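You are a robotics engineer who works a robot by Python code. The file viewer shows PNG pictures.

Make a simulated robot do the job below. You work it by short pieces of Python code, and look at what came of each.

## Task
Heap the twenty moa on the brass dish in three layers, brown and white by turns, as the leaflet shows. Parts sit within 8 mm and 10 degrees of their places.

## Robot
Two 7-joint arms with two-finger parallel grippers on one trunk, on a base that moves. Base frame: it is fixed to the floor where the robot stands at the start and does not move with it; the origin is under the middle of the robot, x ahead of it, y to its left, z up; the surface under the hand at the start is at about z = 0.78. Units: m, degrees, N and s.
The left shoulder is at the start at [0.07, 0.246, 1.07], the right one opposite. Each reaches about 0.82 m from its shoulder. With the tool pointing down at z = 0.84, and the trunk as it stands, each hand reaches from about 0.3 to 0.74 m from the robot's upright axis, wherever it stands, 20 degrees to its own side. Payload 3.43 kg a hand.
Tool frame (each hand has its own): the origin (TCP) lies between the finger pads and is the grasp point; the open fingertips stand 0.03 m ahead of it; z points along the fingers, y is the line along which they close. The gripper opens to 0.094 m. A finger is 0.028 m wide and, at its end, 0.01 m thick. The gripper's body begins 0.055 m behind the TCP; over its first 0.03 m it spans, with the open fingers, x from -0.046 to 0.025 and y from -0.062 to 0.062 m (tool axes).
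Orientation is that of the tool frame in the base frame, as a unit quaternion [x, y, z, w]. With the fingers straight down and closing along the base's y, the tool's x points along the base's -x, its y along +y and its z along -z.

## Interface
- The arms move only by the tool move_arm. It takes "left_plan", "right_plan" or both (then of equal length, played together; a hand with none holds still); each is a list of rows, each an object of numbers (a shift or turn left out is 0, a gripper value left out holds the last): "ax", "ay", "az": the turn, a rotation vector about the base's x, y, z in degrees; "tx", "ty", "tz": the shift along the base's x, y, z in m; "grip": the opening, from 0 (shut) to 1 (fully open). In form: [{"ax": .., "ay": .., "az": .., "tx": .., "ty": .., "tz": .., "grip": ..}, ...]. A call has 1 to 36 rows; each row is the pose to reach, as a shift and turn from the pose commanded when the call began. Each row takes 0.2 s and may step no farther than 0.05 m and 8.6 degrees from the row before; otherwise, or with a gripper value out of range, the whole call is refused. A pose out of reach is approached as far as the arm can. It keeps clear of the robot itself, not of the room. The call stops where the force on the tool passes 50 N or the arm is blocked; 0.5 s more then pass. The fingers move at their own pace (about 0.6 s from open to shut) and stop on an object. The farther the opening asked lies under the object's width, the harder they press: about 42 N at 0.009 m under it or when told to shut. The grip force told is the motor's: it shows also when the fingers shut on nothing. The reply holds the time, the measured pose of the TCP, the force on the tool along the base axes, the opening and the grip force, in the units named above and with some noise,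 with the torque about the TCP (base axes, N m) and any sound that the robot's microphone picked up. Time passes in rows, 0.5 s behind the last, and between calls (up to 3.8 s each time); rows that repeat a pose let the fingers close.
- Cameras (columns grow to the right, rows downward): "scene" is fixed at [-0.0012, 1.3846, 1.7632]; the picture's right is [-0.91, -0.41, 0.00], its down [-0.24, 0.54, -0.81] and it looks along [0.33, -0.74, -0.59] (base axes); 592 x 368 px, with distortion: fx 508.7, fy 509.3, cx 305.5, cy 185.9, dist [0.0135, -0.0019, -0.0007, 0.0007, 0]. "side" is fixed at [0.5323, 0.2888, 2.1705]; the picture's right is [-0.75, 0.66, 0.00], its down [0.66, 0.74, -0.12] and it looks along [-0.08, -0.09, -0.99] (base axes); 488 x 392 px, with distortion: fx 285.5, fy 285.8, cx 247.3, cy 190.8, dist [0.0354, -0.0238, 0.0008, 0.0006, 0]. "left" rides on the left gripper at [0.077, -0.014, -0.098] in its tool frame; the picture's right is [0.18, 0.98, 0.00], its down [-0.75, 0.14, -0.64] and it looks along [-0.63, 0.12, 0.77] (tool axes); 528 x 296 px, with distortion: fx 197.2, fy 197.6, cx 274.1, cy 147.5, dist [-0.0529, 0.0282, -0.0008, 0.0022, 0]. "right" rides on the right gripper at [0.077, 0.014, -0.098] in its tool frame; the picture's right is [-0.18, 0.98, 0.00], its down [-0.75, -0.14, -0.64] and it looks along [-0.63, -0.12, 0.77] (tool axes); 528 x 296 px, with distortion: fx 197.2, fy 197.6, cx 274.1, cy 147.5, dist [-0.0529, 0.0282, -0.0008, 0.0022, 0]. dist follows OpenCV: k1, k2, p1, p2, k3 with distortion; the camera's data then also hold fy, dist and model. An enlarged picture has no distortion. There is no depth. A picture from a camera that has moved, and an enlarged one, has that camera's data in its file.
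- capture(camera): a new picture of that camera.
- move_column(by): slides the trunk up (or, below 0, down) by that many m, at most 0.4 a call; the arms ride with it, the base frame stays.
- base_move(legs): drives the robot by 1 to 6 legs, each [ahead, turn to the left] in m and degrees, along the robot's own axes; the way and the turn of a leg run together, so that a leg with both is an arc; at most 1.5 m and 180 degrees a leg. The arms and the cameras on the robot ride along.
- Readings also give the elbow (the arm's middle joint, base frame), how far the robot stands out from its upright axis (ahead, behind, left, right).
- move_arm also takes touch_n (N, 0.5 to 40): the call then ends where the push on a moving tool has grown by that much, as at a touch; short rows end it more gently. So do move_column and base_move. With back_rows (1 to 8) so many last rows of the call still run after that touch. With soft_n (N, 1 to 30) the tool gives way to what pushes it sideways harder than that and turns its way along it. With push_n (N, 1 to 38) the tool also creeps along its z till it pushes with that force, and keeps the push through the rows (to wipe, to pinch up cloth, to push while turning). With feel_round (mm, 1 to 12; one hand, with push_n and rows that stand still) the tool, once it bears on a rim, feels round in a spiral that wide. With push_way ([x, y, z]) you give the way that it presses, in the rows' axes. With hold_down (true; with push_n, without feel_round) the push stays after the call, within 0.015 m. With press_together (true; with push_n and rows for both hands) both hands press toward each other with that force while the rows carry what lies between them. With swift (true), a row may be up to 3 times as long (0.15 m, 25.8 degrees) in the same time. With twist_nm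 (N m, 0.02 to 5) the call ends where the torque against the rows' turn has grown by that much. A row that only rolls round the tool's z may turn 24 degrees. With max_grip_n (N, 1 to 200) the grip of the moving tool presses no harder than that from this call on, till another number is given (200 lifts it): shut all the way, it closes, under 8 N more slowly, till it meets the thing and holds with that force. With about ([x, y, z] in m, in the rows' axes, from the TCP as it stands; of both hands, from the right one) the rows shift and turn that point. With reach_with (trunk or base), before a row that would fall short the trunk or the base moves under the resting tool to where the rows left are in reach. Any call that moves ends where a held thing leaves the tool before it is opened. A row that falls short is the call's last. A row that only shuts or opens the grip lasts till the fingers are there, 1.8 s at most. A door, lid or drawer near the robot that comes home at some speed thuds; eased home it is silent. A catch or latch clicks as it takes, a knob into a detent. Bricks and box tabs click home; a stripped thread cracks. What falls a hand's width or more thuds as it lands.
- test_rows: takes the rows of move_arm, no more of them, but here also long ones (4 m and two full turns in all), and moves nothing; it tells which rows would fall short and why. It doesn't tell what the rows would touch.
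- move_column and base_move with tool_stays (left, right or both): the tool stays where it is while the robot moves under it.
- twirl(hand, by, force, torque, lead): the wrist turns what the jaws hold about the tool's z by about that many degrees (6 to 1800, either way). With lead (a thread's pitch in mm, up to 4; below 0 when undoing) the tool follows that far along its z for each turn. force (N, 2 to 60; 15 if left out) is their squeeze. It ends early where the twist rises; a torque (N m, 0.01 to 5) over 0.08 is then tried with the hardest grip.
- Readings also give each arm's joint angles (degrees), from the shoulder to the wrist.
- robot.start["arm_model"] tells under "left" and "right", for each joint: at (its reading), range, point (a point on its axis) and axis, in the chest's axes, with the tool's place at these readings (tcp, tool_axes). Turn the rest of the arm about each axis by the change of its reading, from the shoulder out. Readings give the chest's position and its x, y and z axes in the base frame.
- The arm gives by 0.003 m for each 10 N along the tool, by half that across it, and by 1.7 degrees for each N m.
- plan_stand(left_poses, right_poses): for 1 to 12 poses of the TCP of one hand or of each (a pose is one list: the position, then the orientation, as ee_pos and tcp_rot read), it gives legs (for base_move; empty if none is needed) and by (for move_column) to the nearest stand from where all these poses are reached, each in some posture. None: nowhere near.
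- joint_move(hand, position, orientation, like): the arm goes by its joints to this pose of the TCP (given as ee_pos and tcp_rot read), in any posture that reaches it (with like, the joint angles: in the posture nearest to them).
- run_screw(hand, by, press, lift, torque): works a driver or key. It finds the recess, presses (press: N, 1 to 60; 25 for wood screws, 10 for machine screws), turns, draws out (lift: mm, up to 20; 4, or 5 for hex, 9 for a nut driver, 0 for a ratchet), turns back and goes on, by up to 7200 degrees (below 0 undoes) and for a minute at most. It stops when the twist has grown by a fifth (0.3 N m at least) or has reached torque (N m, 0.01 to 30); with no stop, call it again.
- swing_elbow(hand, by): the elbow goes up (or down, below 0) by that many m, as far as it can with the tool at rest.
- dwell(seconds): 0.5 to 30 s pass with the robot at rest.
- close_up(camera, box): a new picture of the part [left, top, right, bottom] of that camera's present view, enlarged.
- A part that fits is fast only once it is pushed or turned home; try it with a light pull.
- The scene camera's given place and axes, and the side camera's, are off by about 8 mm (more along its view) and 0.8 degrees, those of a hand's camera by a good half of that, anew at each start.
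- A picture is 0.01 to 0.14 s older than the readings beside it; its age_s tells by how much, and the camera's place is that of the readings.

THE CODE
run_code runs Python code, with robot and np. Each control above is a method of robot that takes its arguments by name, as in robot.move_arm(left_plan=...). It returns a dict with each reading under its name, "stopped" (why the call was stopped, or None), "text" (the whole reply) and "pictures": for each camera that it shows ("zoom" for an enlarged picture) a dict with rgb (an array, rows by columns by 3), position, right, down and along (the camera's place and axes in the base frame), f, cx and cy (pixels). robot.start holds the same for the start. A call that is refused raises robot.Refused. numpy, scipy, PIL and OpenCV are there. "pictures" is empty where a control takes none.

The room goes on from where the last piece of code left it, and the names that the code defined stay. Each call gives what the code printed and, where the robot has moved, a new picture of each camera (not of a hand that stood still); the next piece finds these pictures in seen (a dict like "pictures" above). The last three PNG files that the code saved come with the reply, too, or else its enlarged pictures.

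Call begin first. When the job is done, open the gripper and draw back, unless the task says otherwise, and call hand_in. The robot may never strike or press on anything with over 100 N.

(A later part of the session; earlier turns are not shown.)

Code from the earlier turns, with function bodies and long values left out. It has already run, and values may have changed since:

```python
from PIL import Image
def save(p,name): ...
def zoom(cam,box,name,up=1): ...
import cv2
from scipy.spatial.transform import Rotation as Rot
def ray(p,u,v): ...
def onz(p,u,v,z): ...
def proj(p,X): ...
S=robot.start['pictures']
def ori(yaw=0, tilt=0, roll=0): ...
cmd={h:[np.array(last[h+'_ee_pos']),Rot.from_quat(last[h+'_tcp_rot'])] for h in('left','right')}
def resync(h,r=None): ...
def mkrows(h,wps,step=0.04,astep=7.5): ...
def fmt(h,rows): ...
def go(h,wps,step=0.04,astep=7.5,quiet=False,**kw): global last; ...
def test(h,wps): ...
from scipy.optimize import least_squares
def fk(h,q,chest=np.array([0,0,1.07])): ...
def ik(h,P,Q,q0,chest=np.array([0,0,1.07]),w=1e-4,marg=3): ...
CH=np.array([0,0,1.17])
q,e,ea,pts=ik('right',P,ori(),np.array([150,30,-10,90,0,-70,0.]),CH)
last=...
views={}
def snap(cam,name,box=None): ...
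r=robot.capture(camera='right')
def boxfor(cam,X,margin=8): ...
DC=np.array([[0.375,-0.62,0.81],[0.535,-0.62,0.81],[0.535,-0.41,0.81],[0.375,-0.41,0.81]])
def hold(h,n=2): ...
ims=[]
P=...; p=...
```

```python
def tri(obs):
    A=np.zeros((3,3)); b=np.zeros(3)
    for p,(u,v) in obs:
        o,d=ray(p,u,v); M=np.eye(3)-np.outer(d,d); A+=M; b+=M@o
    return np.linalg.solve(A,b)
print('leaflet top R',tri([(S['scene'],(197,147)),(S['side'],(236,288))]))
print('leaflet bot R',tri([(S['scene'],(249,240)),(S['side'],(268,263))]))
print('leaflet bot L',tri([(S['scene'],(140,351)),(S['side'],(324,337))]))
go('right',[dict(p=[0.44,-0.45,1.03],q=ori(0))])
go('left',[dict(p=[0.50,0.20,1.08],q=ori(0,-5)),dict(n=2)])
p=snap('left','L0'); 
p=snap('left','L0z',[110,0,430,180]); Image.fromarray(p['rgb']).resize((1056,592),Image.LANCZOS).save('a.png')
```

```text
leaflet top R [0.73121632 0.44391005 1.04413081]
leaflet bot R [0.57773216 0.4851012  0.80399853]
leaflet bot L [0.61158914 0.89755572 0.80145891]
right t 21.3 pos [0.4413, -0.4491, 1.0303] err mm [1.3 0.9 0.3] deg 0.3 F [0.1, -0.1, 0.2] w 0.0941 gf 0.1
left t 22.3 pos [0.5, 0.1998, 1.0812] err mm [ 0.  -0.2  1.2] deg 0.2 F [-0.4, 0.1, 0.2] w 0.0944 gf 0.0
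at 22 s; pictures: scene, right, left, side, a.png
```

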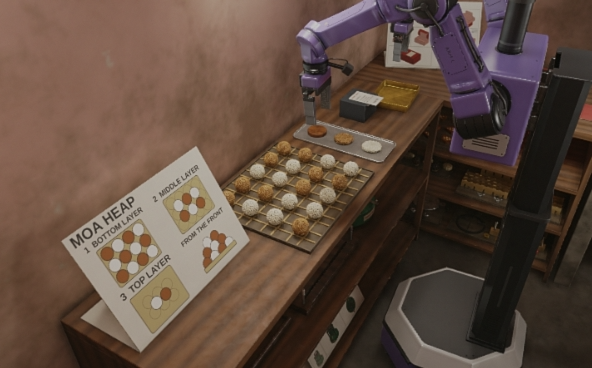

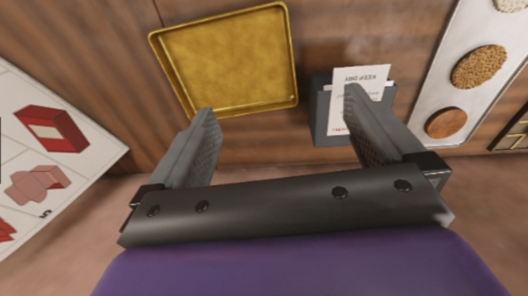

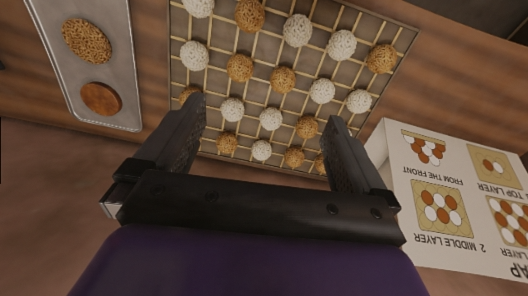

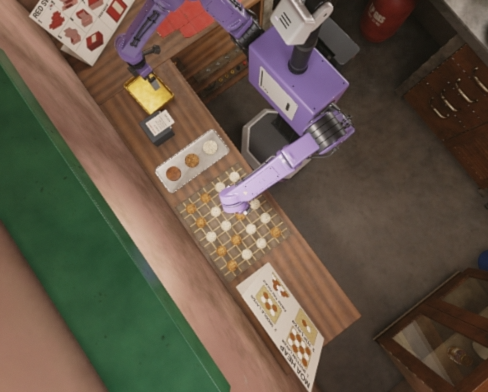

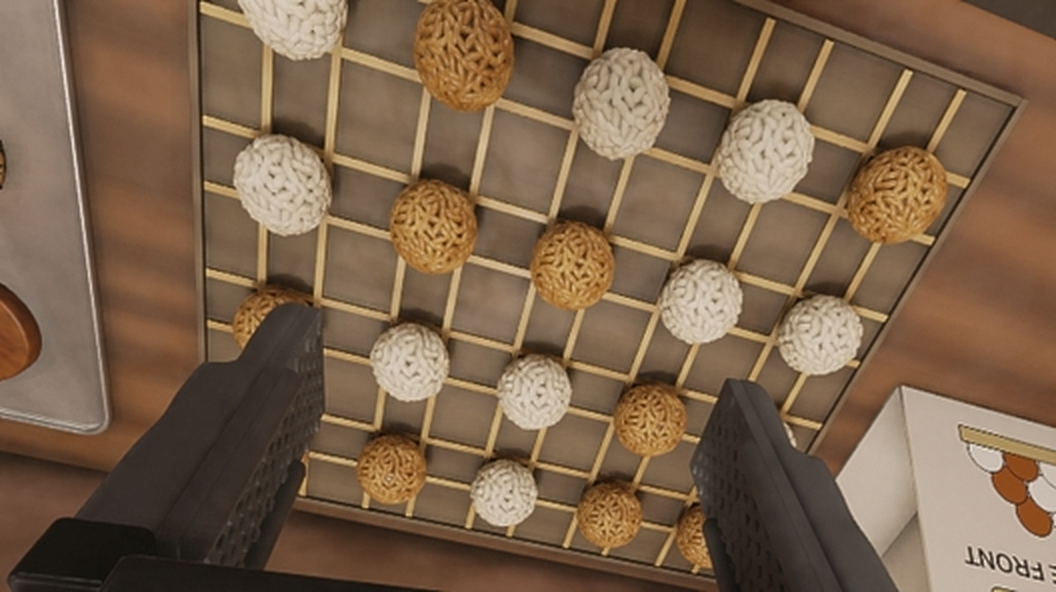

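```python
from scipy import ndimage as ndi
RB=0.023
def patch(p,X,rad=RB,N=160,k=1.6):
    o=np.array(p['position']); d=X-o; D=np.linalg.norm(d); d=d/D
    e1=np.array(p['right'])-d*(d@p['right']); e1/=np.linalg.norm(e1); e2=np.cross(d,e1)
    ta=np.tan(np.arcsin(rad/D)); fv=(N/2)/(k*ta)
    g=(np.arange(N)-(N-1)/2)/fv; xx,yy=np.meshgrid(g,g)
    dirs=d+xx[...,None]*e1+yy[...,None]*e2
    uv=proj(p,o+dirs.reshape(-1,3)).reshape(N,N,2).astype(np.float32)
    im=cv2.remap(p['rgb'],uv[...,0],uv[...,1],cv2.INTER_CUBIC,borderMode=cv2.BORDER_CONSTANT)
    H,W=p['rgb'].shape[:2]
    valid=(uv[...,0]>1)&(uv[...,0]<W-2)&(uv[...,1]>1)&(uv[...,1]<H-2)
    return im,valid,(o,d,e1,e2,fv),fv*ta
def fitball(p,X,col,rad=RB,N=160,k=1.7,search=0.45):
    im,valid,(o,d,e1,e2,fv),r0=patch(p,X,rad,N,k)
    lab=cv2.cvtColor(cv2.GaussianBlur(im,(0,0),1.0),cv2.COLOR_RGB2LAB).astype(float)
    f=cv2.GaussianBlur(im,(0,0),1.0).astype(float)+3
    if col=='W': sc=np.log(f[...,2])
    else: sc=np.log(f[...,0])-np.log(f[...,2])
    sc=cv2.GaussianBlur(sc,(0,0),1.0)
    gx=cv2.Sobel(sc,cv2.CV_64F,1,0)/8; gy=cv2.Sobel(sc,cv2.CV_64F,0,1)/8
    vv=ndi.binary_erosion(valid,iterations=5,border_value=1); gx*=vv; gy*=vv
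    th=np.linspace(0,2*np.pi,90,endpoint=False); c,s=np.cos(th),np.sin(th)
    c0=(N-1)/2; best=(-1e9,)
    offs=np.arange(-search*r0,search*r0+.1,1.5); ox,oy=np.meshgrid(offs,offs); ox=ox.ravel(); oy=oy.ravel()
    gxs=cv2.GaussianBlur(gx,(0,0),1.2); gys=cv2.GaussianBlur(gy,(0,0),1.2)
    for rr in r0*np.linspace(0.88,1.12,9):
        xs=np.clip(np.round(c0+ox[:,None]+rr*c),0,N-1).astype(int); ys=np.clip(np.round(c0+oy[:,None]+rr*s),0,N-1).astype(int)
        g=-(gxs[ys,xs]*c+gys[ys,xs]*s); v=np.tanh(g/0.04).mean(1); j=v.argmax()
        if v[j]>best[0]: best=(v[j],c0+ox[j],c0+oy[j],rr)
    _,cx,cy,rr=best
    for it in range(2):
        rs=rr+np.arange(-4,4.1,0.25)
        xs=cx+rs[None]*c[:,None]; ys=cy+rs[None]*s[:,None]
        g=-(ndi.map_coordinates(gx,[ys,xs],order=1)*c[:,None]+ndi.map_coordinates(gy,[ys,xs],order=1)*s[:,None])
        j=g.argmax(1); ok=(g.max(1)>0.02)&(j>0)&(j<len(rs)-1)
        px=xs[np.arange(90),j][ok]; py=ys[np.arange(90),j][ok]
        if ok.sum()<15: return None
        sol=least_squares(lambda t:np.hypot(px-t[0],py-t[1])-t[2],[cx,cy,rr],loss='cauchy',f_scale=1.0); cx,cy,rr=sol.x
    inl=(np.abs(sol.fun)<1.8).sum()/90
    dd=d+(cx-c0)/fv*e1+(cy-c0)/fv*e2; dd/=np.linalg.norm(dd)
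    vis=im.copy(); 
    for a,b in zip(px,py): vis[int(round(b))%N,int(round(a))%N]=(0,255,0)
    cv2.circle(vis,(int(cx*16),int(cy*16)),int(rr*16),(255,0,0),1,cv2.LINE_AA,4)
    return dict(o=o,d=dd,ang=np.arctan(rr/fv),inl=inl,score=best[0],vis=vis,
                dc=np.array([dd@p['right'],dd@p['down'],dd@p['along']]),Rc=np.array([p['right'],p['down'],p['along']]).T)
def sheet(ims,name,cols=7):
    ims=list(ims)
    while len(ims)%cols: ims.append(ims[0]*0)
    Image.fromarray(np.vstack([np.hstack(ims[i:i+cols]) for i in range(0,len(ims),cols)])).save(name)
COL=['WBWWB','WBBWW','BWWBW','BBWBB']
p=views['L0z']
pts={(0,1):(464,54),(0,2):(620,103),(0,3):(765,150),(0,4):(896,195),(1,0):(282,184),(1,1):(433,225),(1,2):(572,265),(1,3):(701,301),(1,4):(820,334),(2,1):(409,362),(2,2):(534,391),(2,3):(649,420),(3,1):(391,468),(3,2):(503,492),(3,3):(609,515)}
A=[];B=[]
for k,(u,v) in pts.items():
    X=onz(p,u/2,v/2,0.81); A.append([1,*k]); B.append(X)
G=np.linalg.lstsq(np.array(A),np.array(B),rcond=None)[0]; print(G, np.abs(np.array(A)@G-B).max())
ball={(i,j):np.array([1,i,j])@G for i in range(4) for j in range(5)}
res=[]
for k in pts:
    f=fitball(p,ball[k],COL[k[0]][k[1]]); res.append(f['vis']); print(k,round(f['inl'],2),round(f['score'],2),'r mm',round(1000*np.sin(f['ang'])*np.linalg.norm(ball[k]-f['o']),1))
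sheet(res,'a.png',5)
```

```text
[[ 4.37016128e-01  7.31308859e-02  8.10000000e-01]
 [ 8.37992207e-02 -7.51629926e-03 -1.00954028e-16]
 [ 6.97665644e-03  8.06643176e-02 -8.09820436e-17]] 0.0010101915017783347
(0, 1) 0.57 0.7 r mm 23.1
(0, 2) 0.94 0.96 r mm 24.1
(0, 3) 0.87 0.98 r mm 24.1
(0, 4) 0.78 0.87 r mm 24.9
(1, 0) 0.92 0.98 r mm 24.3
(1, 1) 0.61 0.81 r mm 24.8
(1, 2) 0.68 0.88 r mm 24.9
(1, 3) 0.91 0.98 r mm 24.1
(1, 4) 0.93 0.98 r mm 24.2
(2, 1) 0.94 0.98 r mm 24.2
(2, 2) 0.91 0.97 r mm 24.1
(2, 3) 0.62 0.77 r mm 25.4
(3, 1) 0.59 0.8 r mm 25.7
(3, 2) 0.9 0.98 r mm 24.3
(3, 3) 0.54 0.7 r mm 26.1
at 22 s; pictures: a.png
```

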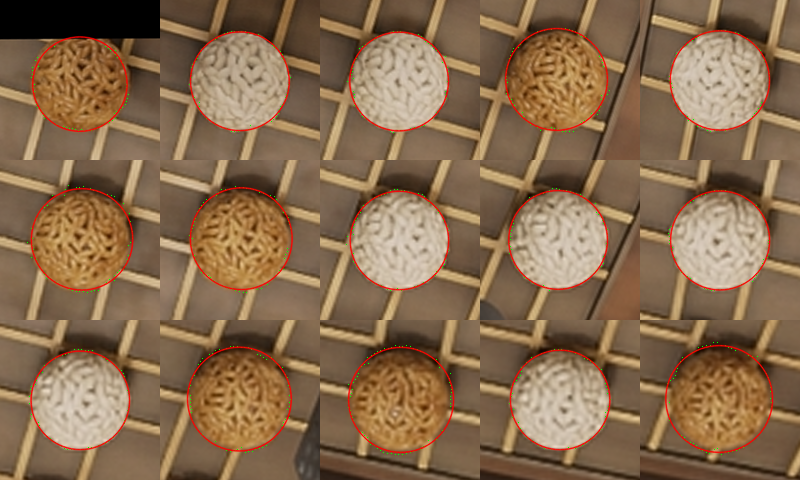

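```python
RB=0.024
def finger_free(p,X,rad=0.03):
    # is the ball clear of the gripper in this (hand camera) picture? uses nominal full picture coords
    return True
def collect(h,name,P,Q,keys,maxn=6):
    t=test(h,dict(p=P,q=Q))
    if 'short' in t: print(name,t); return []
    go(h,[dict(p=P,q=Q),dict(n=3)],quiet=True)
    full=robot.capture(camera=h)['pictures'][h]; out=[]
    gm=GM[h]
    cand=[]
    for k in keys:
        X=ball[k]; D=np.linalg.norm(X-full['position'])
        if (X-full['position'])@full['along']<0.6*D: continue
        u,v=proj(full,X)[0]; rp=197*RB/D*1.45
        if u<rp or u>528-rp or v<rp or v>296-rp: continue
        if gm[int(v),int(u)]<rp: continue
        cand.append((D,k,u,v,rp))
    for D,k,u,v,rp in sorted(cand)[:maxn]:
        w=max(rp*1.4,25); b=[max(0,u-w*1.78),max(0,v-w),min(528,u+w*1.78),min(296,v+w)]
        p=robot.close_up(camera=h,box=[int(x) for x in b])['pictures']['zoom']
        f=fitball(p,ball[k],COL[k[0]][k[1]],rad=RB)
        if f: f['k']=k; f['view']=name; out.append(f)
    print(name,[(f['k'],round(f['inl'],2)) for f in out])
    return out
GM={}
m=np.ones((296,528),np.uint8)
cv2.fillPoly(m,[np.array([(60,296),(100,205),(125,160),(192,91),(208,93),(200,178),(322,190),(320,140),(332,113),(345,116),(400,190),(445,296)])],0); GM['left']=ndi.distance_transform_edt(m)
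m=np.ones((296,528),np.uint8)
cv2.fillPoly(m,[np.array([(85,296),(118,240),(135,185),(200,107),(213,107),(225,135),(215,183),(358,165),(342,115),(345,82),(360,83),(450,160),(456,220),(520,296)])],0); GM['right']=ndi.distance_transform_edt(m)
WK=[k for k in ball if COL[k[0]][k[1]]=='W']
obsL=[]
for i,(x,y,z,yaw,tilt) in enumerate([(0.47,0.20,0.98,0,0),(0.56,0.20,0.97,0,0),(0.55,0.22,0.97,45,0),(0.55,0.20,0.98,90,0),(0.50,0.15,1.05,90,-10),(0.52,0.25,0.97,-45,0),(0.53,0.25,0.98,-90,0),(0.48,0.25,0.92,0,0),(0.50,0.25,1.0,0,15)]):
    obsL+=collect('left','l%d'%i,np.array([x,y,z]),ori(yaw,tilt),WK)
sheet([f['vis'] for f in obsL],'a.png',8)
```

```text
left t 23.6 pos [0.4684, 0.1974, 0.9817] err mm [-1.6 -2.6  1.7] deg 0.3 F [-0.1, 0.0, 0.2] w 0.0944 gf 0.0
l0 [((0, 2), np.float64(0.94)), ((0, 3), np.float64(0.93)), ((2, 1), np.float64(0.92)), ((2, 2), np.float64(0.88))]
l1 [((1, 3), np.float64(0.93)), ((2, 2), np.float64(0.9)), ((1, 4), np.float64(0.99)), ((3, 2), np.float64(0.86))]
l2 [((0, 2), np.float64(0.97)), ((2, 1), np.float64(0.98)), ((2, 2), np.float64(0.94)), ((0, 3), np.float64(0.93)), ((2, 4), np.float64(0.89))]
l3 [((2, 2), np.float64(0.92)), ((3, 2), np.float64(0.6)), ((1, 3), np.float64(0.93)), ((1, 4), np.float64(0.93))]
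l4 [((0, 0), np.float64(0.98)), ((2, 1), np.float64(0.93)), ((0, 2), np.float64(0.97)), ((1, 3), np.float64(0.94)), ((3, 2), np.float64(0.92)), ((0, 3), np.float64(0.97))]
l5 [((1, 3), np.float64(0.97)), ((2, 2), np.float64(0.9)), ((2, 4), np.float64(0.89)), ((2, 1), np.float64(0.89)), ((0, 0), np.float64(0.91))]
l6 [((0, 2), np.float64(0.94)), ((3, 2), np.float64(0.96)), ((1, 0), np.float64(0.94))]
l7 [((0, 2), np.float64(0.92)), ((0, 3), np.float64(0.93)), ((1, 0), np.float64(0.87))]
l8 [((1, 3), np.float64(0.88)), ((1, 4), np.float64(0.84)), ((2, 2), np.float64(0.88)), ((3, 2), np.float64(0.92))]
at 41 s; pictures: scene, left, side, a.png
```

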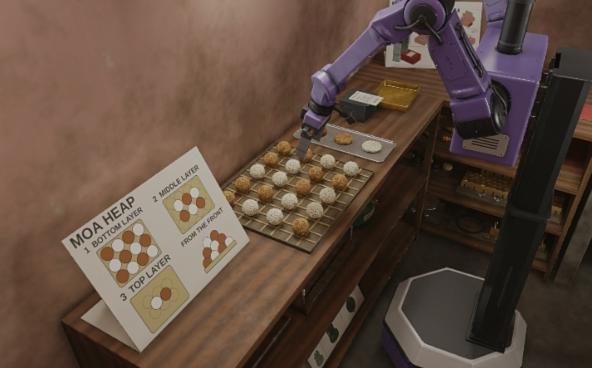

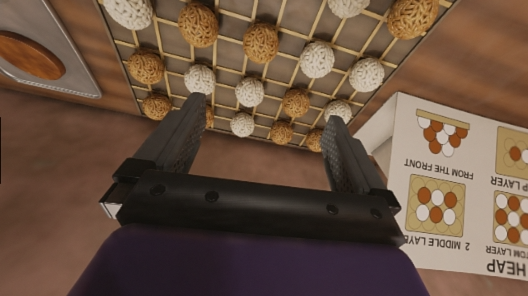

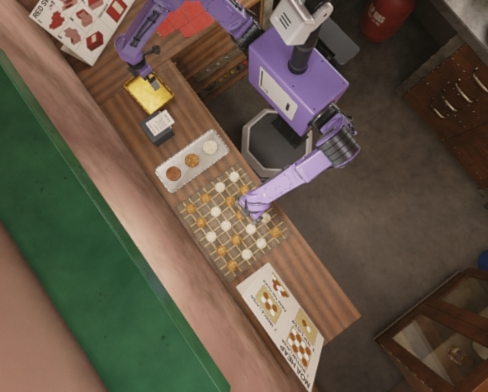

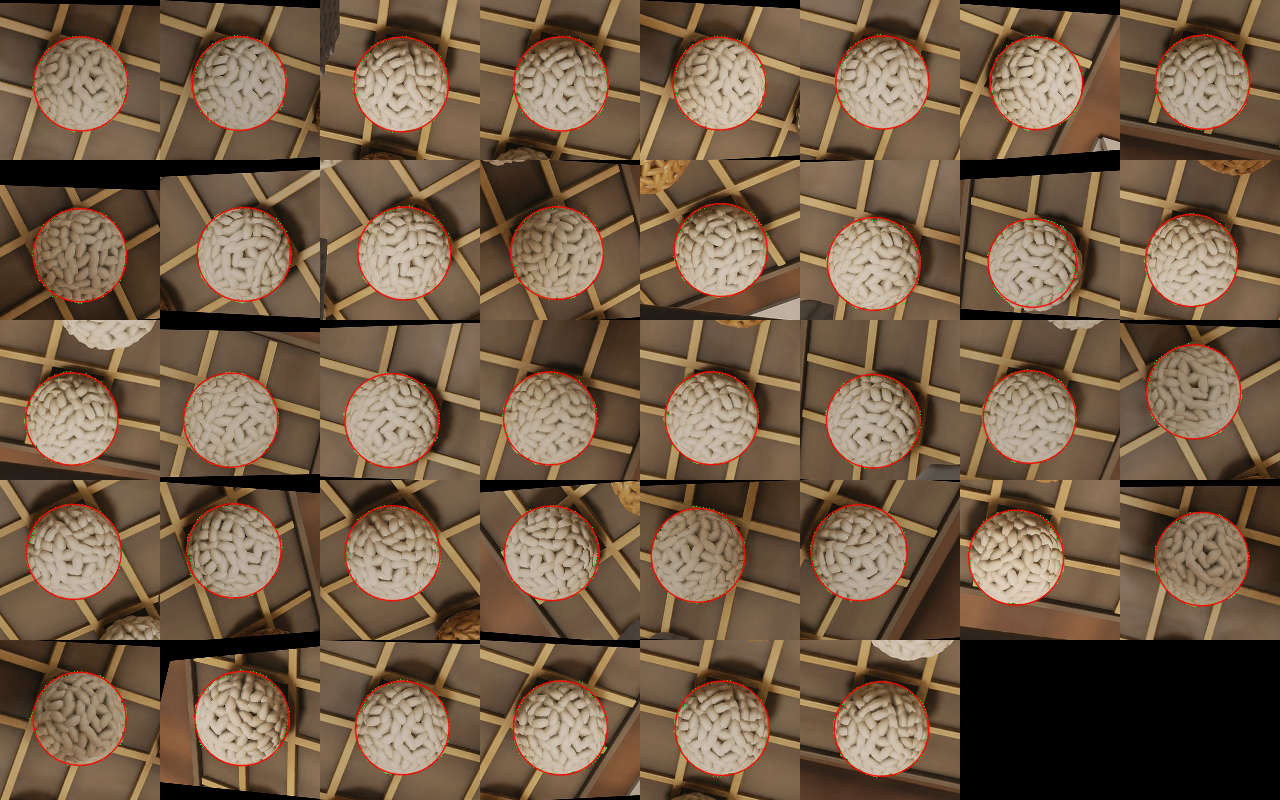

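```python
LPARK=np.array([0.40,0.42,1.10])
print(test('left',dict(p=LPARK,q=ori(0))))
go('left',[dict(p=[0.45,0.28,1.08],q=ori(0)),dict(p=LPARK)])
obsR=[]
go('right',[dict(p=[0.45,-0.2,1.03],q=ori(0))])
for i,(x,y,z,yaw,tilt) in enumerate([(0.45,0.0,1.0,0,0),(0.42,0.08,0.94,0,0),(0.50,0.08,0.97,0,0),(0.48,0.06,0.97,45,0),(0.48,0.05,0.95,90,0),(0.47,0.05,1.03,90,0),(0.46,0.06,0.97,130,0),(0.46,0.10,0.97,-45,0),(0.46,0.12,0.97,-80,0),(0.44,0.10,1.0,0,15)]):
    obsR+=collect('right','r%d'%i,np.array([x,y,z]),ori(yaw,tilt),WK)
sheet([f['vis'] for f in obsR],'a.png',8)
```

```text
every row is in reach
left t 43.0 pos [0.3996, 0.4211, 1.1005] err mm [-0.4  1.1  0.5] deg 0.3 F [0.4, -1.0, 0.1] w 0.0944 gf 0.1
right t 45.0 pos [0.4513, -0.199, 1.0293] err mm [ 1.3  1.  -0.7] deg 0.3 F [0.9, -0.5, 0.3] w 0.0941 gf 0.1
r0 [((0, 0), np.float64(0.8)), ((0, 2), np.float64(0.52)), ((1, 3), np.float64(0.72)), ((2, 4), np.float64(0.63))]
r1 [((0, 0), np.float64(0.91)), ((0, 2), np.float64(0.77)), ((1, 0), np.float64(0.94)), ((0, 3), np.float64(0.51)), ((1, 3), np.float64(0.91)), ((1, 4), np.float64(0.43))]
r2 [((1, 0), np.float64(0.97)), ((2, 1), np.float64(0.81)), ((1, 3), np.float64(0.42)), ((2, 4), np.float64(0.38))]
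r3 [((0, 0), np.float64(0.96)), ((1, 0), np.float64(0.93)), ((2, 1), np.float64(0.63))]
r4 [((0, 0), np.float64(0.98)), ((1, 0), np.float64(0.94))]
r5 [((0, 0), np.float64(0.96)), ((1, 0), np.float64(0.91)), ((0, 2), np.float64(0.98))]
r6 [((1, 0), np.float64(0.93)), ((0, 0), np.float64(0.98)), ((2, 1), np.float64(0.96)), ((2, 2), np.float64(0.92)), ((3, 2), np.float64(0.94)), ((2, 4), np.float64(0.71))]
r7 [((0, 0), np.float64(0.97)), ((1, 0), np.float64(0.91)), ((2, 2), np.float64(0.53)), ((3, 2), np.float64(0.76))]
r8 [((0, 0), np.float64(0.97)), ((1, 0), np.float64(0.94)), ((2, 1), np.float64(0.77))]
r9 [((1, 0), np.float64(0.97)), ((2, 1), np.float64(0.9)), ((1, 3), np.float64(0.41)), ((1, 4), np.float64(0.43)), ((2, 4), np.float64(0.47))]
at 68 s; pictures: scene, right, left, side, a.png
```

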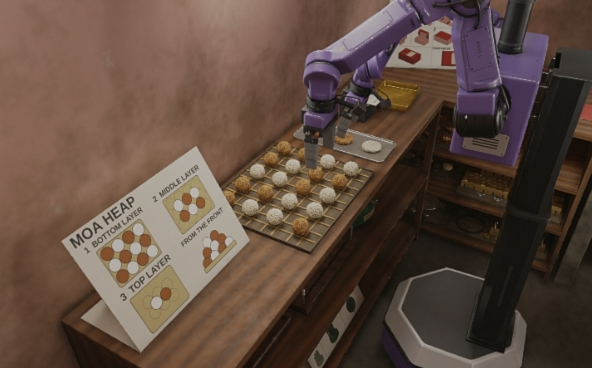

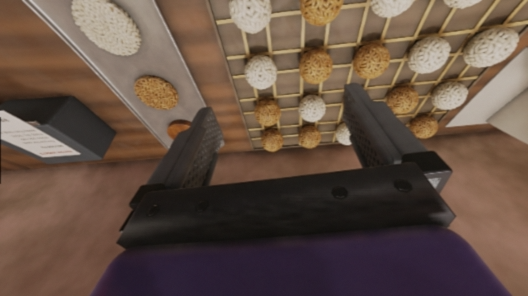

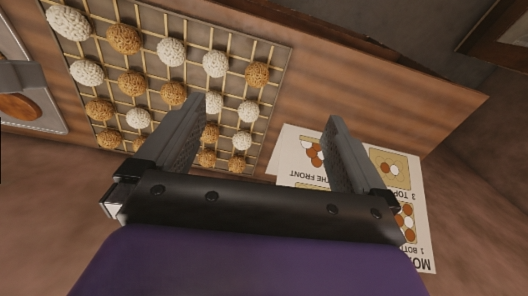

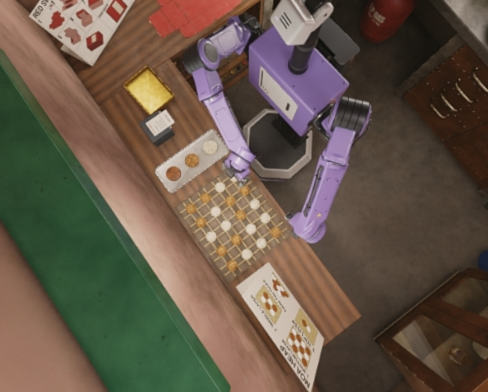

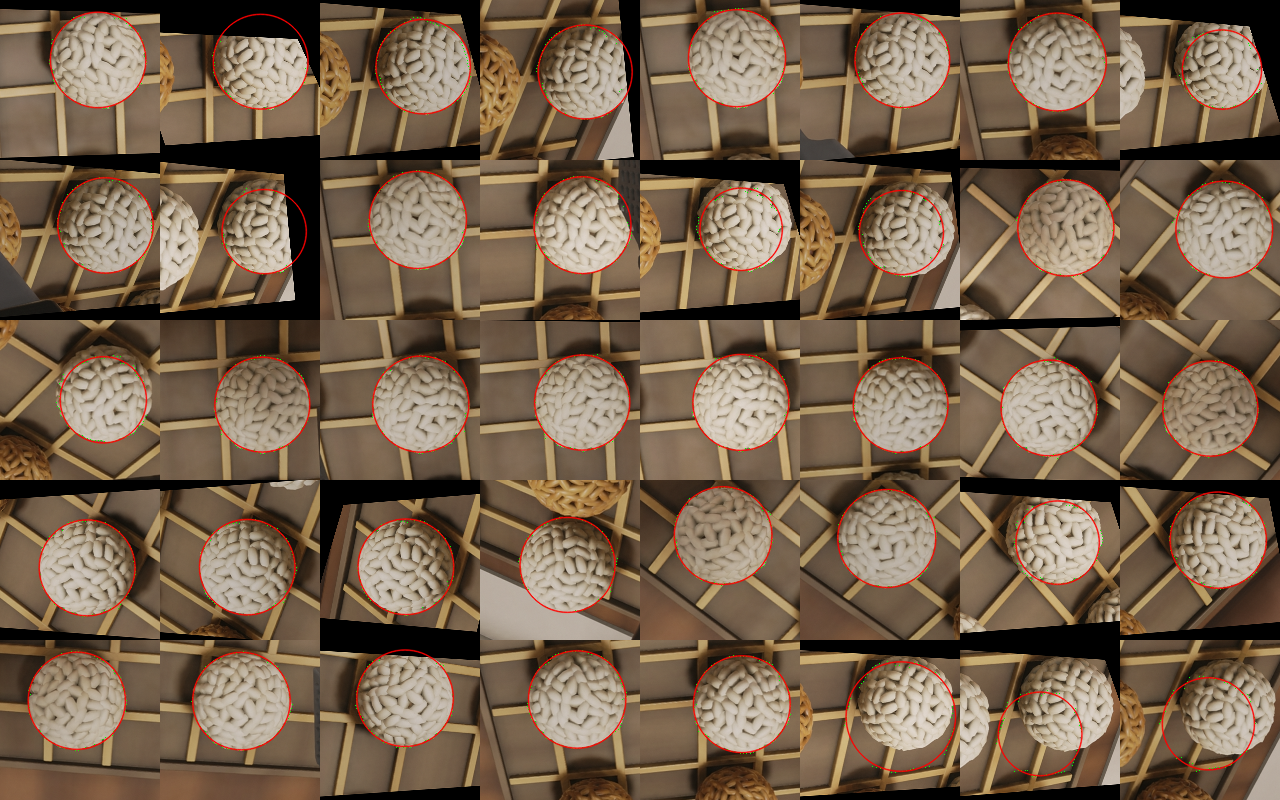

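```python
def BA(obs,show=True):
    ks=sorted({f['k'] for h,f in obs}); vs=sorted({f['view'] for h,f in obs})
    def unpack(x):
        return {'left':x[0:6],'right':x[6:12]},x[12],{k:x[13+3*i:16+3*i] for i,k in enumerate(ks)},{v:x[13+3*len(ks)+6*i:19+3*len(ks)+6*i] for i,v in enumerate(vs)}
    def fun(x,raw=False):
        c,rb,B,V=unpack(x); out=[]
        for h,f in obs:
            Rc=f['Rc']; v=V[f['view']]
            o=f['o']+Rc@c[h][:3]+v[:3]; d=Rot.from_rotvec(v[3:]).apply(Rc@Rot.from_rotvec(c[h][3:]).apply(f['dc']))
            e=B[f['k']]-o; D=e@d
            out+=list((e-D*d)/0.0004)+[(np.sin(f['ang'])*np.linalg.norm(e)-rb)/0.0003]
        if raw: return np.array(out).reshape(-1,4)
        for v in V.values(): out+=list(v[:3]/0.0004)+list(v[3:]/0.001)
        for h in c: out+=list(c[h][:3]/0.005)+list(c[h][3:]/0.012)
        return np.array(out)
    x0=np.r_[np.zeros(12),0.024,np.concatenate([ball[k] for k in ks]),np.zeros(6*len(vs))]
    s=least_squares(fun,x0,loss='soft_l1',x_scale=1e-3)
    c,rb,B,V=unpack(s.x); cov=np.linalg.inv(s.jac.T@s.jac); sd=np.sqrt(np.diag(cov))
    if show:
        for i,h in enumerate(c): print(h,'dt mm',np.round(c[h][:3]*1e3,1),'dr deg',np.round(np.degrees(c[h][3:]),2),'sd',np.round(sd[6*i:6*i+3]*1e3,1),np.round(np.degrees(sd[6*i+3:6*i+6]),2))
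        print('r',rb); 
        for k in ks: print(k,np.round(B[k],4))
        print('rms',np.sqrt((fun(s.x,True)**2).mean(0))*[.4,.4,.4,.3]); print('view shifts',np.round(np.std([v for v in V.values()],0)*1e3,2))
    return c,rb,B
allobs=[('left',f) for f in obsL if f['inl']>0.84]+[('right',f) for f in obsR if f['inl']>0.79]
CAL,rb,Bw=BA(allobs)
A=np.array([[1,*k] for k in Bw]); G=np.linalg.lstsq(A,np.array(list(Bw.values())),rcond=None)[0]; print(G); print(np.round((A@G-np.array(list(Bw.values())))*1e3,1))
```

```text
left dt mm [ 4.4  2.3 -8.1] dr deg [0.48 0.56 0.28] sd [0.9 1.6 1.8] [0.13 0.16 0.13]
right dt mm [-2.5  4.1  0.9] dr deg [-0.23 -0.16 -0.32] sd [0.7 1.9 1.9] [0.27 0.13 0.12]
r 0.024280628259111866
(0, 0) [0.4311 0.0795 0.814 ]
(0, 2) [0.4454 0.2419 0.8145]
(0, 3) [0.4526 0.3233 0.8137]
(1, 0) [0.5153 0.0722 0.8137]
(1, 3) [0.5372 0.3162 0.8134]
(1, 4) [0.5445 0.3974 0.8135]
(2, 1) [0.607  0.1459 0.8138]
(2, 2) [0.6143 0.2274 0.8135]
(2, 4) [0.6289 0.3907 0.8125]
(3, 2) [0.6985 0.2199 0.8136]
rms [0.15082157 0.13720065 0.07692616 0.06989577]
view shifts [0.35 0.38 0.18 0.55 0.64 0.18]
[[ 4.30954520e-01  7.92949063e-02  8.14230317e-01]
 [ 8.43816538e-02 -7.30905755e-03 -2.17135188e-04]
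 [ 7.27845215e-03  8.13915157e-02 -1.66818509e-04]]
[[-0.1 -0.2  0.2]
 [ 0.1  0.2 -0.6]
 [ 0.2  0.1  0. ]
 [ 0.  -0.2  0.3]
 [-0.1 -0.1  0.1]
 [-0.1  0.1 -0.2]
 [-0.   0.1 -0.2]
 [-0.1  0.1 -0. ]
 [-0.1 -0.4  0.6]
 [ 0.2  0.2 -0.4]]
at 68 s; pictures: none, as the robot has not moved
```

```python
ball={(i,j):np.r_[(np.array([1,i,j])@G)[:2],0.8137] for i in range(4) for j in range(5)}
def cor(p,h):
    q=dict(p); Rc=np.array([p['right'],p['down'],p['along']]).T
    q['position']=np.array(p['position'])+Rc@CAL[h][:3]
    Rn=Rc@Rot.from_rotvec(CAL[h][3:]).as_matrix()
    q['right'],q['down'],q['along']=Rn.T
    return q
def ortho(p,x0,x1,y0,y1,z,res=0.0005):
    xs=np.arange(x1,x0,-res); ys=np.arange(y1,y0,-res); Y,X=np.meshgrid(ys,xs)
    uv=proj(p,np.stack([X.ravel(),Y.ravel(),np.full(X.size,z)],1)).reshape(*X.shape,2).astype(np.float32)
    return cv2.remap(p['rgb'],uv[...,0],uv[...,1],cv2.INTER_CUBIC)
DV=[cor(views[n],'right') for n in('d0z','D0z','D1z','D2z','D3z','D4z')]
sheet([ortho(p,0.35,0.56,-0.64,-0.39,0.81) for p in DV],'a.png',3)
# ridge score for the rim
def rimpts(t,n=40):
    cx,cy,a,hx,hy,z=t; s=np.linspace(-.85,.85,n); P=[];Nn=[]
    for sg in(-1,1):
        P+= [np.stack([np.full(n,sg*hx),s*hy],1),np.stack([s*hx,np.full(n,sg*hy)],1)]
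        Nn+=[np.tile([sg,0],(n,1)),np.tile([0,sg],(n,1))]
    P=np.vstack(P);Nn=np.vstack(Nn).astype(float); M=np.array([[np.cos(a),-np.sin(a)],[np.sin(a),np.cos(a)]])
    return np.c_[P@M.T+[cx,cy],np.full(len(P),z)],np.c_[Nn@M.T,np.zeros(len(P))]
t=np.array([0.455,-0.512,0.0,0.076,0.101,0.81])
for it in range(3):
    P,Nn=rimpts(t); O=[]
    offs=np.arange(-0.007,0.0071,0.0002) if it==0 else np.arange(-0.003,0.0031,0.0001)
    for vi,p in enumerate(DV):
        g=p['rgb'].astype(float); g=g[...,0]+g[...,1]-1.0*g[...,2]
        g=ndi.gaussian_filter(g,0.8)-ndi.gaussian_filter(g,3)
        for i in range(len(P)):
            uv=proj(p,P[i]+offs[:,None]*Nn[i])
            if uv.min()<2 or uv[:,0].max()>525 or uv[:,1].max()>293: continue
            v=ndi.map_coordinates(g,[uv[:,1],uv[:,0]],order=1); j=v.argmax()
            if v[j]>12 and 0<j<len(v)-1: O.append((i,*ray(p,*uv[j]),vi))
    I=np.array([o[0] for o in O]); oo=np.array([o[1] for o in O]); dd=np.array([o[2] for o in O]); VI=np.array([o[3] for o in O])
    def f(t):
        P,Nn=rimpts(t); X=oo+dd*((t[5]-oo[:,2])/dd[:,2])[:,None]
        return ((X-P[I])*Nn[I]).sum(1)
    s=least_squares(f,t,loss='cauchy',f_scale=0.0007); t=s.x; print(np.round(t,4),np.degrees(t[2]),len(O),np.median(np.abs(s.fun)))
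DISH=t
for vi in range(6): print(vi,[np.round(1e3*np.median(s.fun[(VI==vi)&(I//40==e)]),1) if ((VI==vi)&(I//40==e)).sum()>3 else None for e in range(4)])
```

```text
[ 0.4566 -0.5142  0.0021  0.0716  0.1033  0.8081] 0.12170055543553625 439 0.0003674652428350532
[ 0.4565 -0.5145  0.0024  0.0715  0.1031  0.808 ] 0.13556542728376275 442 0.00034303251026157047
[ 0.4565 -0.5146  0.0024  0.0716  0.1029  0.808 ] 0.1384416169896224 439 0.0003290866826360335
0 [np.float64(-0.3), np.float64(2.9), np.float64(-1.4), None]
1 [np.float64(0.2), np.float64(2.2), np.float64(-0.2), None]
2 [np.float64(-0.3), np.float64(-0.4), np.float64(-2.0), None]
3 [np.float64(0.3), np.float64(0.0), np.float64(0.7), None]
4 [np.float64(-0.0), None, np.float64(0.0), None]
5 [np.float64(0.1), None, np.float64(-0.1), None]
at 68 s; pictures: a.png
```

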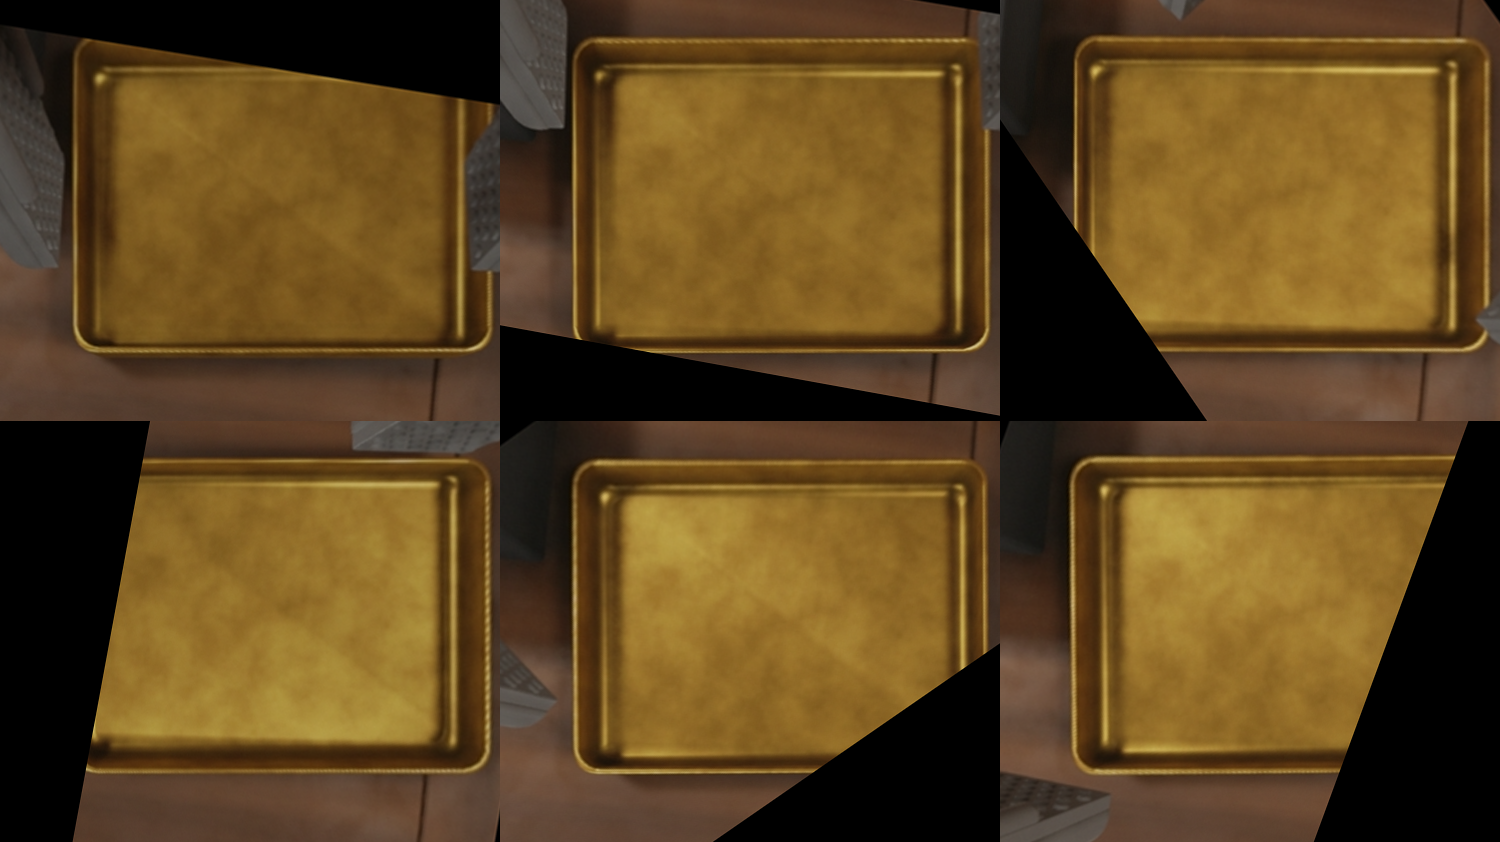

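```python
def fitdish(DV,t,wide=0.003,fixed=None):
    t=np.array(t,float)
    for it in range(3):
        P,Nn=rimpts(t); O=[]
        offs=np.arange(-wide,wide+1e-5,0.0001) if it==0 else np.arange(-0.002,0.0021,0.0001)
        for vi,p in enumerate(DV):
            g=p['rgb'].astype(float); g=g[...,0]+g[...,1]-1.0*g[...,2]
            g=ndi.gaussian_filter(g,0.8)-ndi.gaussian_filter(g,3); H,W=g.shape
            for i in range(len(P)):
                uv=proj(p,P[i]+offs[:,None]*Nn[i])
                if uv.min()<2 or uv[:,0].max()>W-3 or uv[:,1].max()>H-3: continue
                v=ndi.map_coordinates(g,[uv[:,1],uv[:,0]],order=1); j=v.argmax()
                if v[j]>12 and 0<j<len(v)-1: O.append((i,*ray(p,*uv[j]),vi))
        I=np.array([o[0] for o in O]); oo=np.array([o[1] for o in O]); dd=np.array([o[2] for o in O]); VI=np.array([o[3] for o in O])
        nf=6 if fixed is None else fixed
        def f(x):
            tt=np.r_[x,t[nf:]]
            P,Nn=rimpts(tt); X=oo+dd*((tt[5]-oo[:,2])/dd[:,2])[:,None]
            return ((X-P[I])*Nn[I]).sum(1)
        s=least_squares(f,t[:nf],loss='cauchy',f_scale=0.0007); t=np.r_[s.x,t[nf:]]
    print('dish',np.round(t,4),'deg %.2f'%np.degrees(t[2]),len(O),'res mm %.2f'%(1e3*np.median(np.abs(s.fun))))
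    for vi in range(len(DV)): print(vi,[float(np.round(1e3*np.median(s.fun[(VI==vi)&(I//40==e)]),1)) if ((VI==vi)&(I//40==e)).sum()>3 else None for e in range(4)])
    return t
DISH=fitdish(DV,[0.4628,-0.531,0,0.0778,0.104,0.81])
```

```text
dish [ 0.4625 -0.5302  0.001   0.0774  0.1029  0.8101] deg 0.06 715 res mm 0.27
0 [0.1, 1.3, None, -0.2]
1 [0.2, 0.0, -0.2, 0.1]
2 [-0.4, -0.2, 0.2, -0.4]
3 [-0.1, 0.3, 0.2, None]
4 [0.1, -1.0, -0.7, -0.1]
5 [0.1, None, 1.1, 0.9]
at 68 s; pictures: none, as the robot has not moved
```

```python
go('right',[dict(p=[0.45,-0.1,1.02],q=ori(0)),dict(p=[0.4625,-0.53,1.0],g=0.0),dict(p=[0.4625,-0.53,0.85]),dict(p=[0.4625,-0.53,0.826],step=0.01),dict(n=3)],max_grip_n=8)
r=go('right',dict(p=[0.4625,-0.53,0.806],step=0.0007),touch_n=2.0)
print(r['text'])
r=robot.dwell(seconds=1); print(r['right_ee_pos'],r['right_ft_force'])
```

```text
right t 73.7 pos [0.4639, -0.5292, 0.8256] err mm [ 1.4  0.8 -0.4] deg 0.2 F [0.3, 0.9, 0.4] w 0.0217 gf 0.0
STOPPED stopped in row 20 (right hand): the force on the tool changed by as much as was asked; the commanded pose now lies on the row's line, as far along as the tool got
right t 78.2 pos [0.4626, -0.53, 0.8142] err mm [0. 0. 0.] deg 0.0 F [0.5, 0.0, -0.4] w 0.0001 gf 24.7
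time_s: 78.2
left_ee_pos: [0.3984, 0.4206, 1.1005]
left_tcp_rot: [0.001, 1.0, -0.001, 0.002]
left_ft_force: [-0.2, 0.0, -0.3]
left_moment: [0.01, 0.0, 0.01]
left_grip_width: 0.0944
left_gripper_force: 0.0
left_joint angles: [168.8, -1.4, -31.0, 113.9, 26.9, -67.4, -16.4]
left_elbow: [0.1506, 0.2541, 1.4449]
right_ee_pos: [0.4626, -0.53, 0.8142]
right_tcp_rot: [0.0, 1.0, 0.0, -0.002]
right_ft_force: [0.5, 0.0, -0.4]
right_moment: [-0.01, -0.02, -0.01]
right_grip_width: 0.0001
right_gripper_force: 24.7
right_joint angles: [114.9, 69.7, 28.8, 81.9, -56.2, -64.2, 19.7]
right_elbow: [0.1858, -0.5125, 1.1925]
right joints allow a turn about the tool's z of: [220.0, -190.0]
trunk travel left (down, up): [-0.746, 0.094]
robot x, y, heading: [-0.0029, 0.0012, 0.1]
stands out: [0.516, 0.272, 0.482, 0.595]
chest position: [-0.0003, -0.0013, 1.1657]
chest axes: [[1.0, 0.0, -0.0001], [0.0, 1.0, 0.0001], [0.0001, -0.0001, 1.0]]
stopped in row 20 (right hand): the force on the tool changed by as much as was asked; the commanded pose now lies on the row's line, as far along as the tool got
[0.4626, -0.53, 0.8141] [0.2, 0.1, 0.4]
at 79 s; pictures: scene, right, side
```

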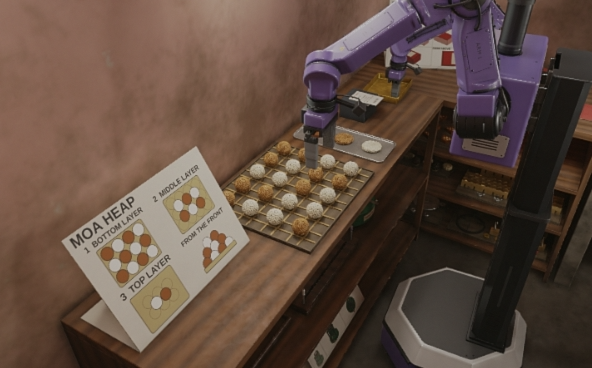

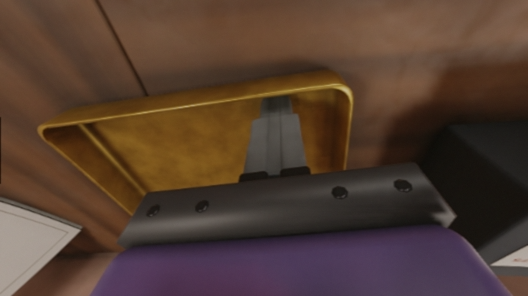

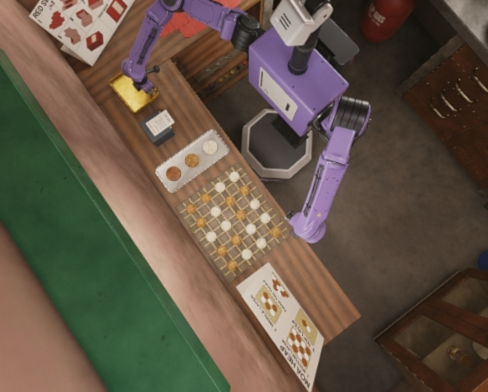

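```python
go('right',[dict(p=[0.4625,-0.53,0.86],step=0.02),dict(p=[0.385,-0.53,0.86]),dict(p=[0.385,-0.53,0.848],step=0.006),dict(n=3)])
r=go('right',dict(p=[0.385,-0.53,0.834],step=0.0005),touch_n=2.0)
go('right',[dict(p=[0.385,-0.53,0.87],step=0.01),dict(p=[0.42,-0.5,0.95]),dict(n=2)])
p=cor(robot.close_up(camera='right',box=[220,75,340,142])['pictures']['zoom'],'right')
P=np.array(last['right_ee_pos']); Q=Rot.from_quat(last['right_tcp_rot'])
im=cv2.resize(p['rgb'],None,fx=2,fy=2,interpolation=cv2.INTER_CUBIC)
for pt in([0.014,0,0.03],[0.014,0.01,0.03],[0.014,-0.01,0.03],[0.014,0,0.02],[0.014,0,0.01],[0.014,0,0.0]):
    u,v=proj(p,P+Q.apply(pt))[0]; cv2.circle(im,(int(2*u),int(2*v)),3,(255,0,0),-1)
Image.fromarray(im).save('a.png')
u,v=proj(S['scene'],np.array(last['left_ee_pos']))[0]
zoom('scene',[int(u-50),int(v-38),int(u+50),int(v+24)],'b.png',2)
```

```text
right t 81.4 pos [0.3864, -0.5309, 0.8479] err mm [ 1.4 -0.9 -0.1] deg 0.1 F [-0.2, -0.6, -0.5] w 0.0001 gf 24.8
right t 87.5 pos [0.3852, -0.53, 0.8332] err mm [ 0.2  0.  -0.8] deg 0.0 F [-0.2, 0.0, 0.4] w 0.0001 gf 25.1
right t 89.5 pos [0.4202, -0.4982, 0.9505] err mm [0.2 1.8 0.5] deg 0.0 F [0.1, -1.2, 0.0] w 0.0001 gf 24.7
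at 89 s; pictures: scene, right, side, a.png, b.png
```

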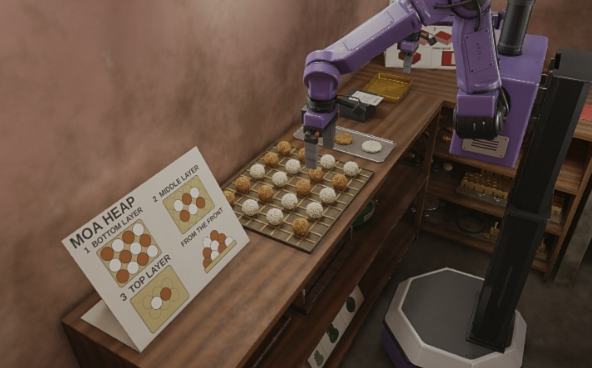

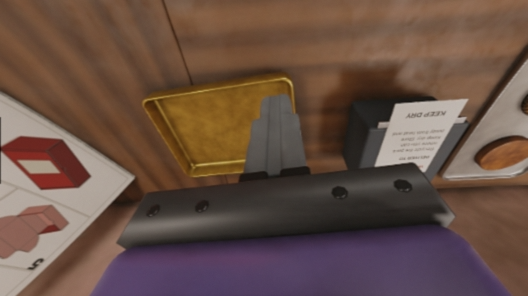

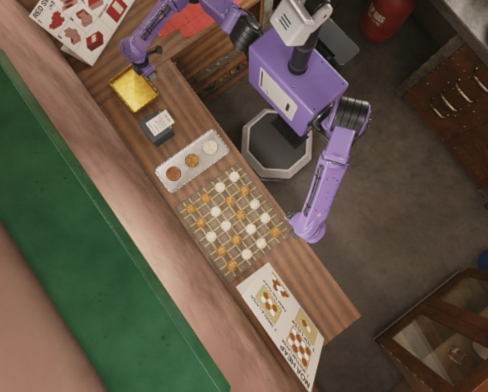

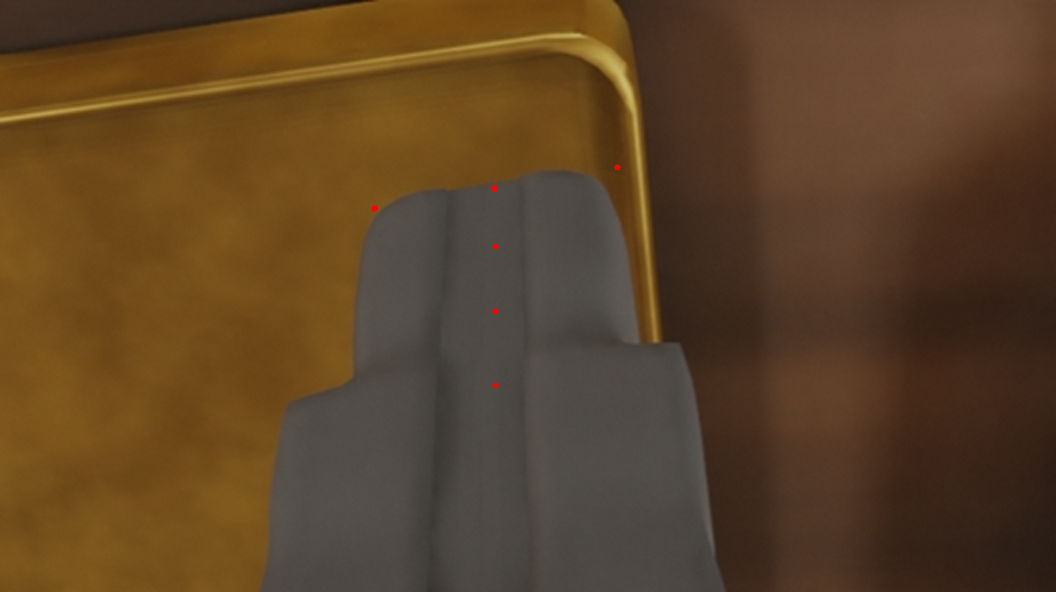

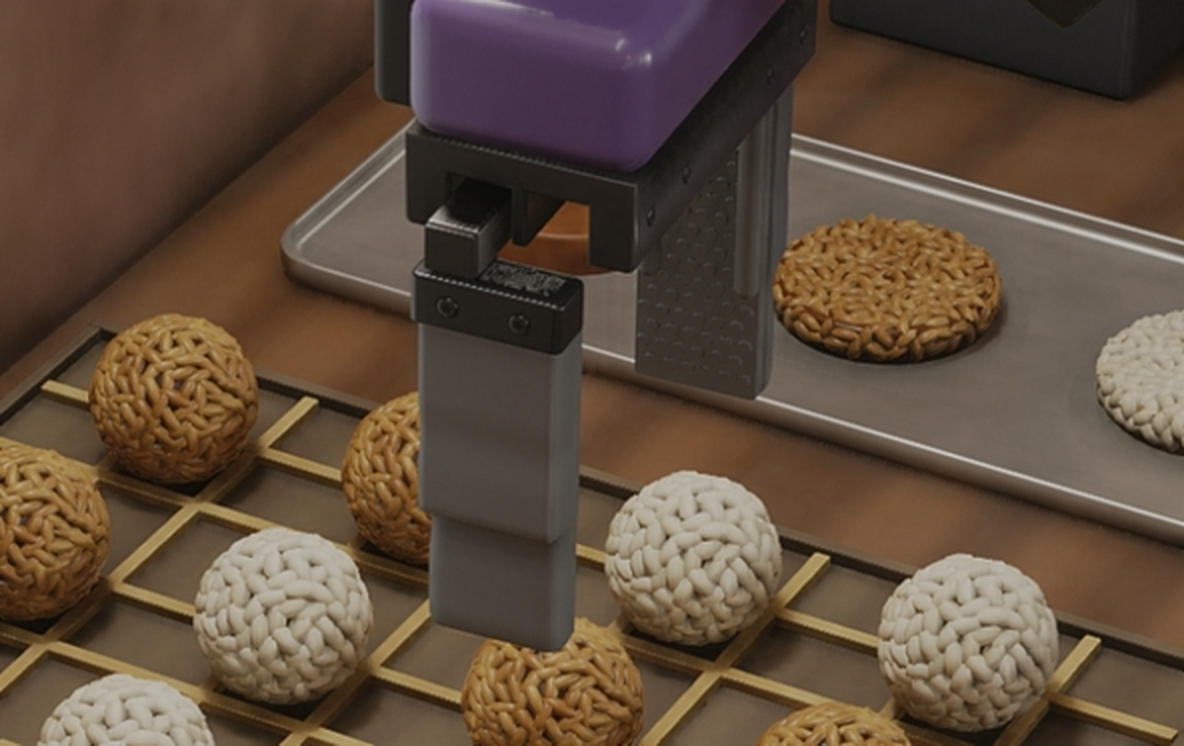

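```python
go('right',[dict(p=[0.48,-0.56,1.02],q=ori(0,-5),g=1.0),dict(n=4)],max_grip_n=200)
p=snap('right','E0z',[130,0,400,151]); p=cor(p,'right')
o=ortho(p,0.35,0.65,-0.75,-0.39,0.81); Image.fromarray(o).save('a.png')
zoom('side',[95,50,195,145],'b.png',2)
zoom('scene',[330,60,440,128],'c.png',2)
```

```text
right t 90.9 pos [0.4809, -0.561, 1.0192] err mm [ 0.9 -1.  -0.8] deg 0.3 F [0.2, 1.0, 0.1] w 0.0943 gf 0.1
at 91 s; pictures: scene, right, side, a.png, b.png, c.png
```

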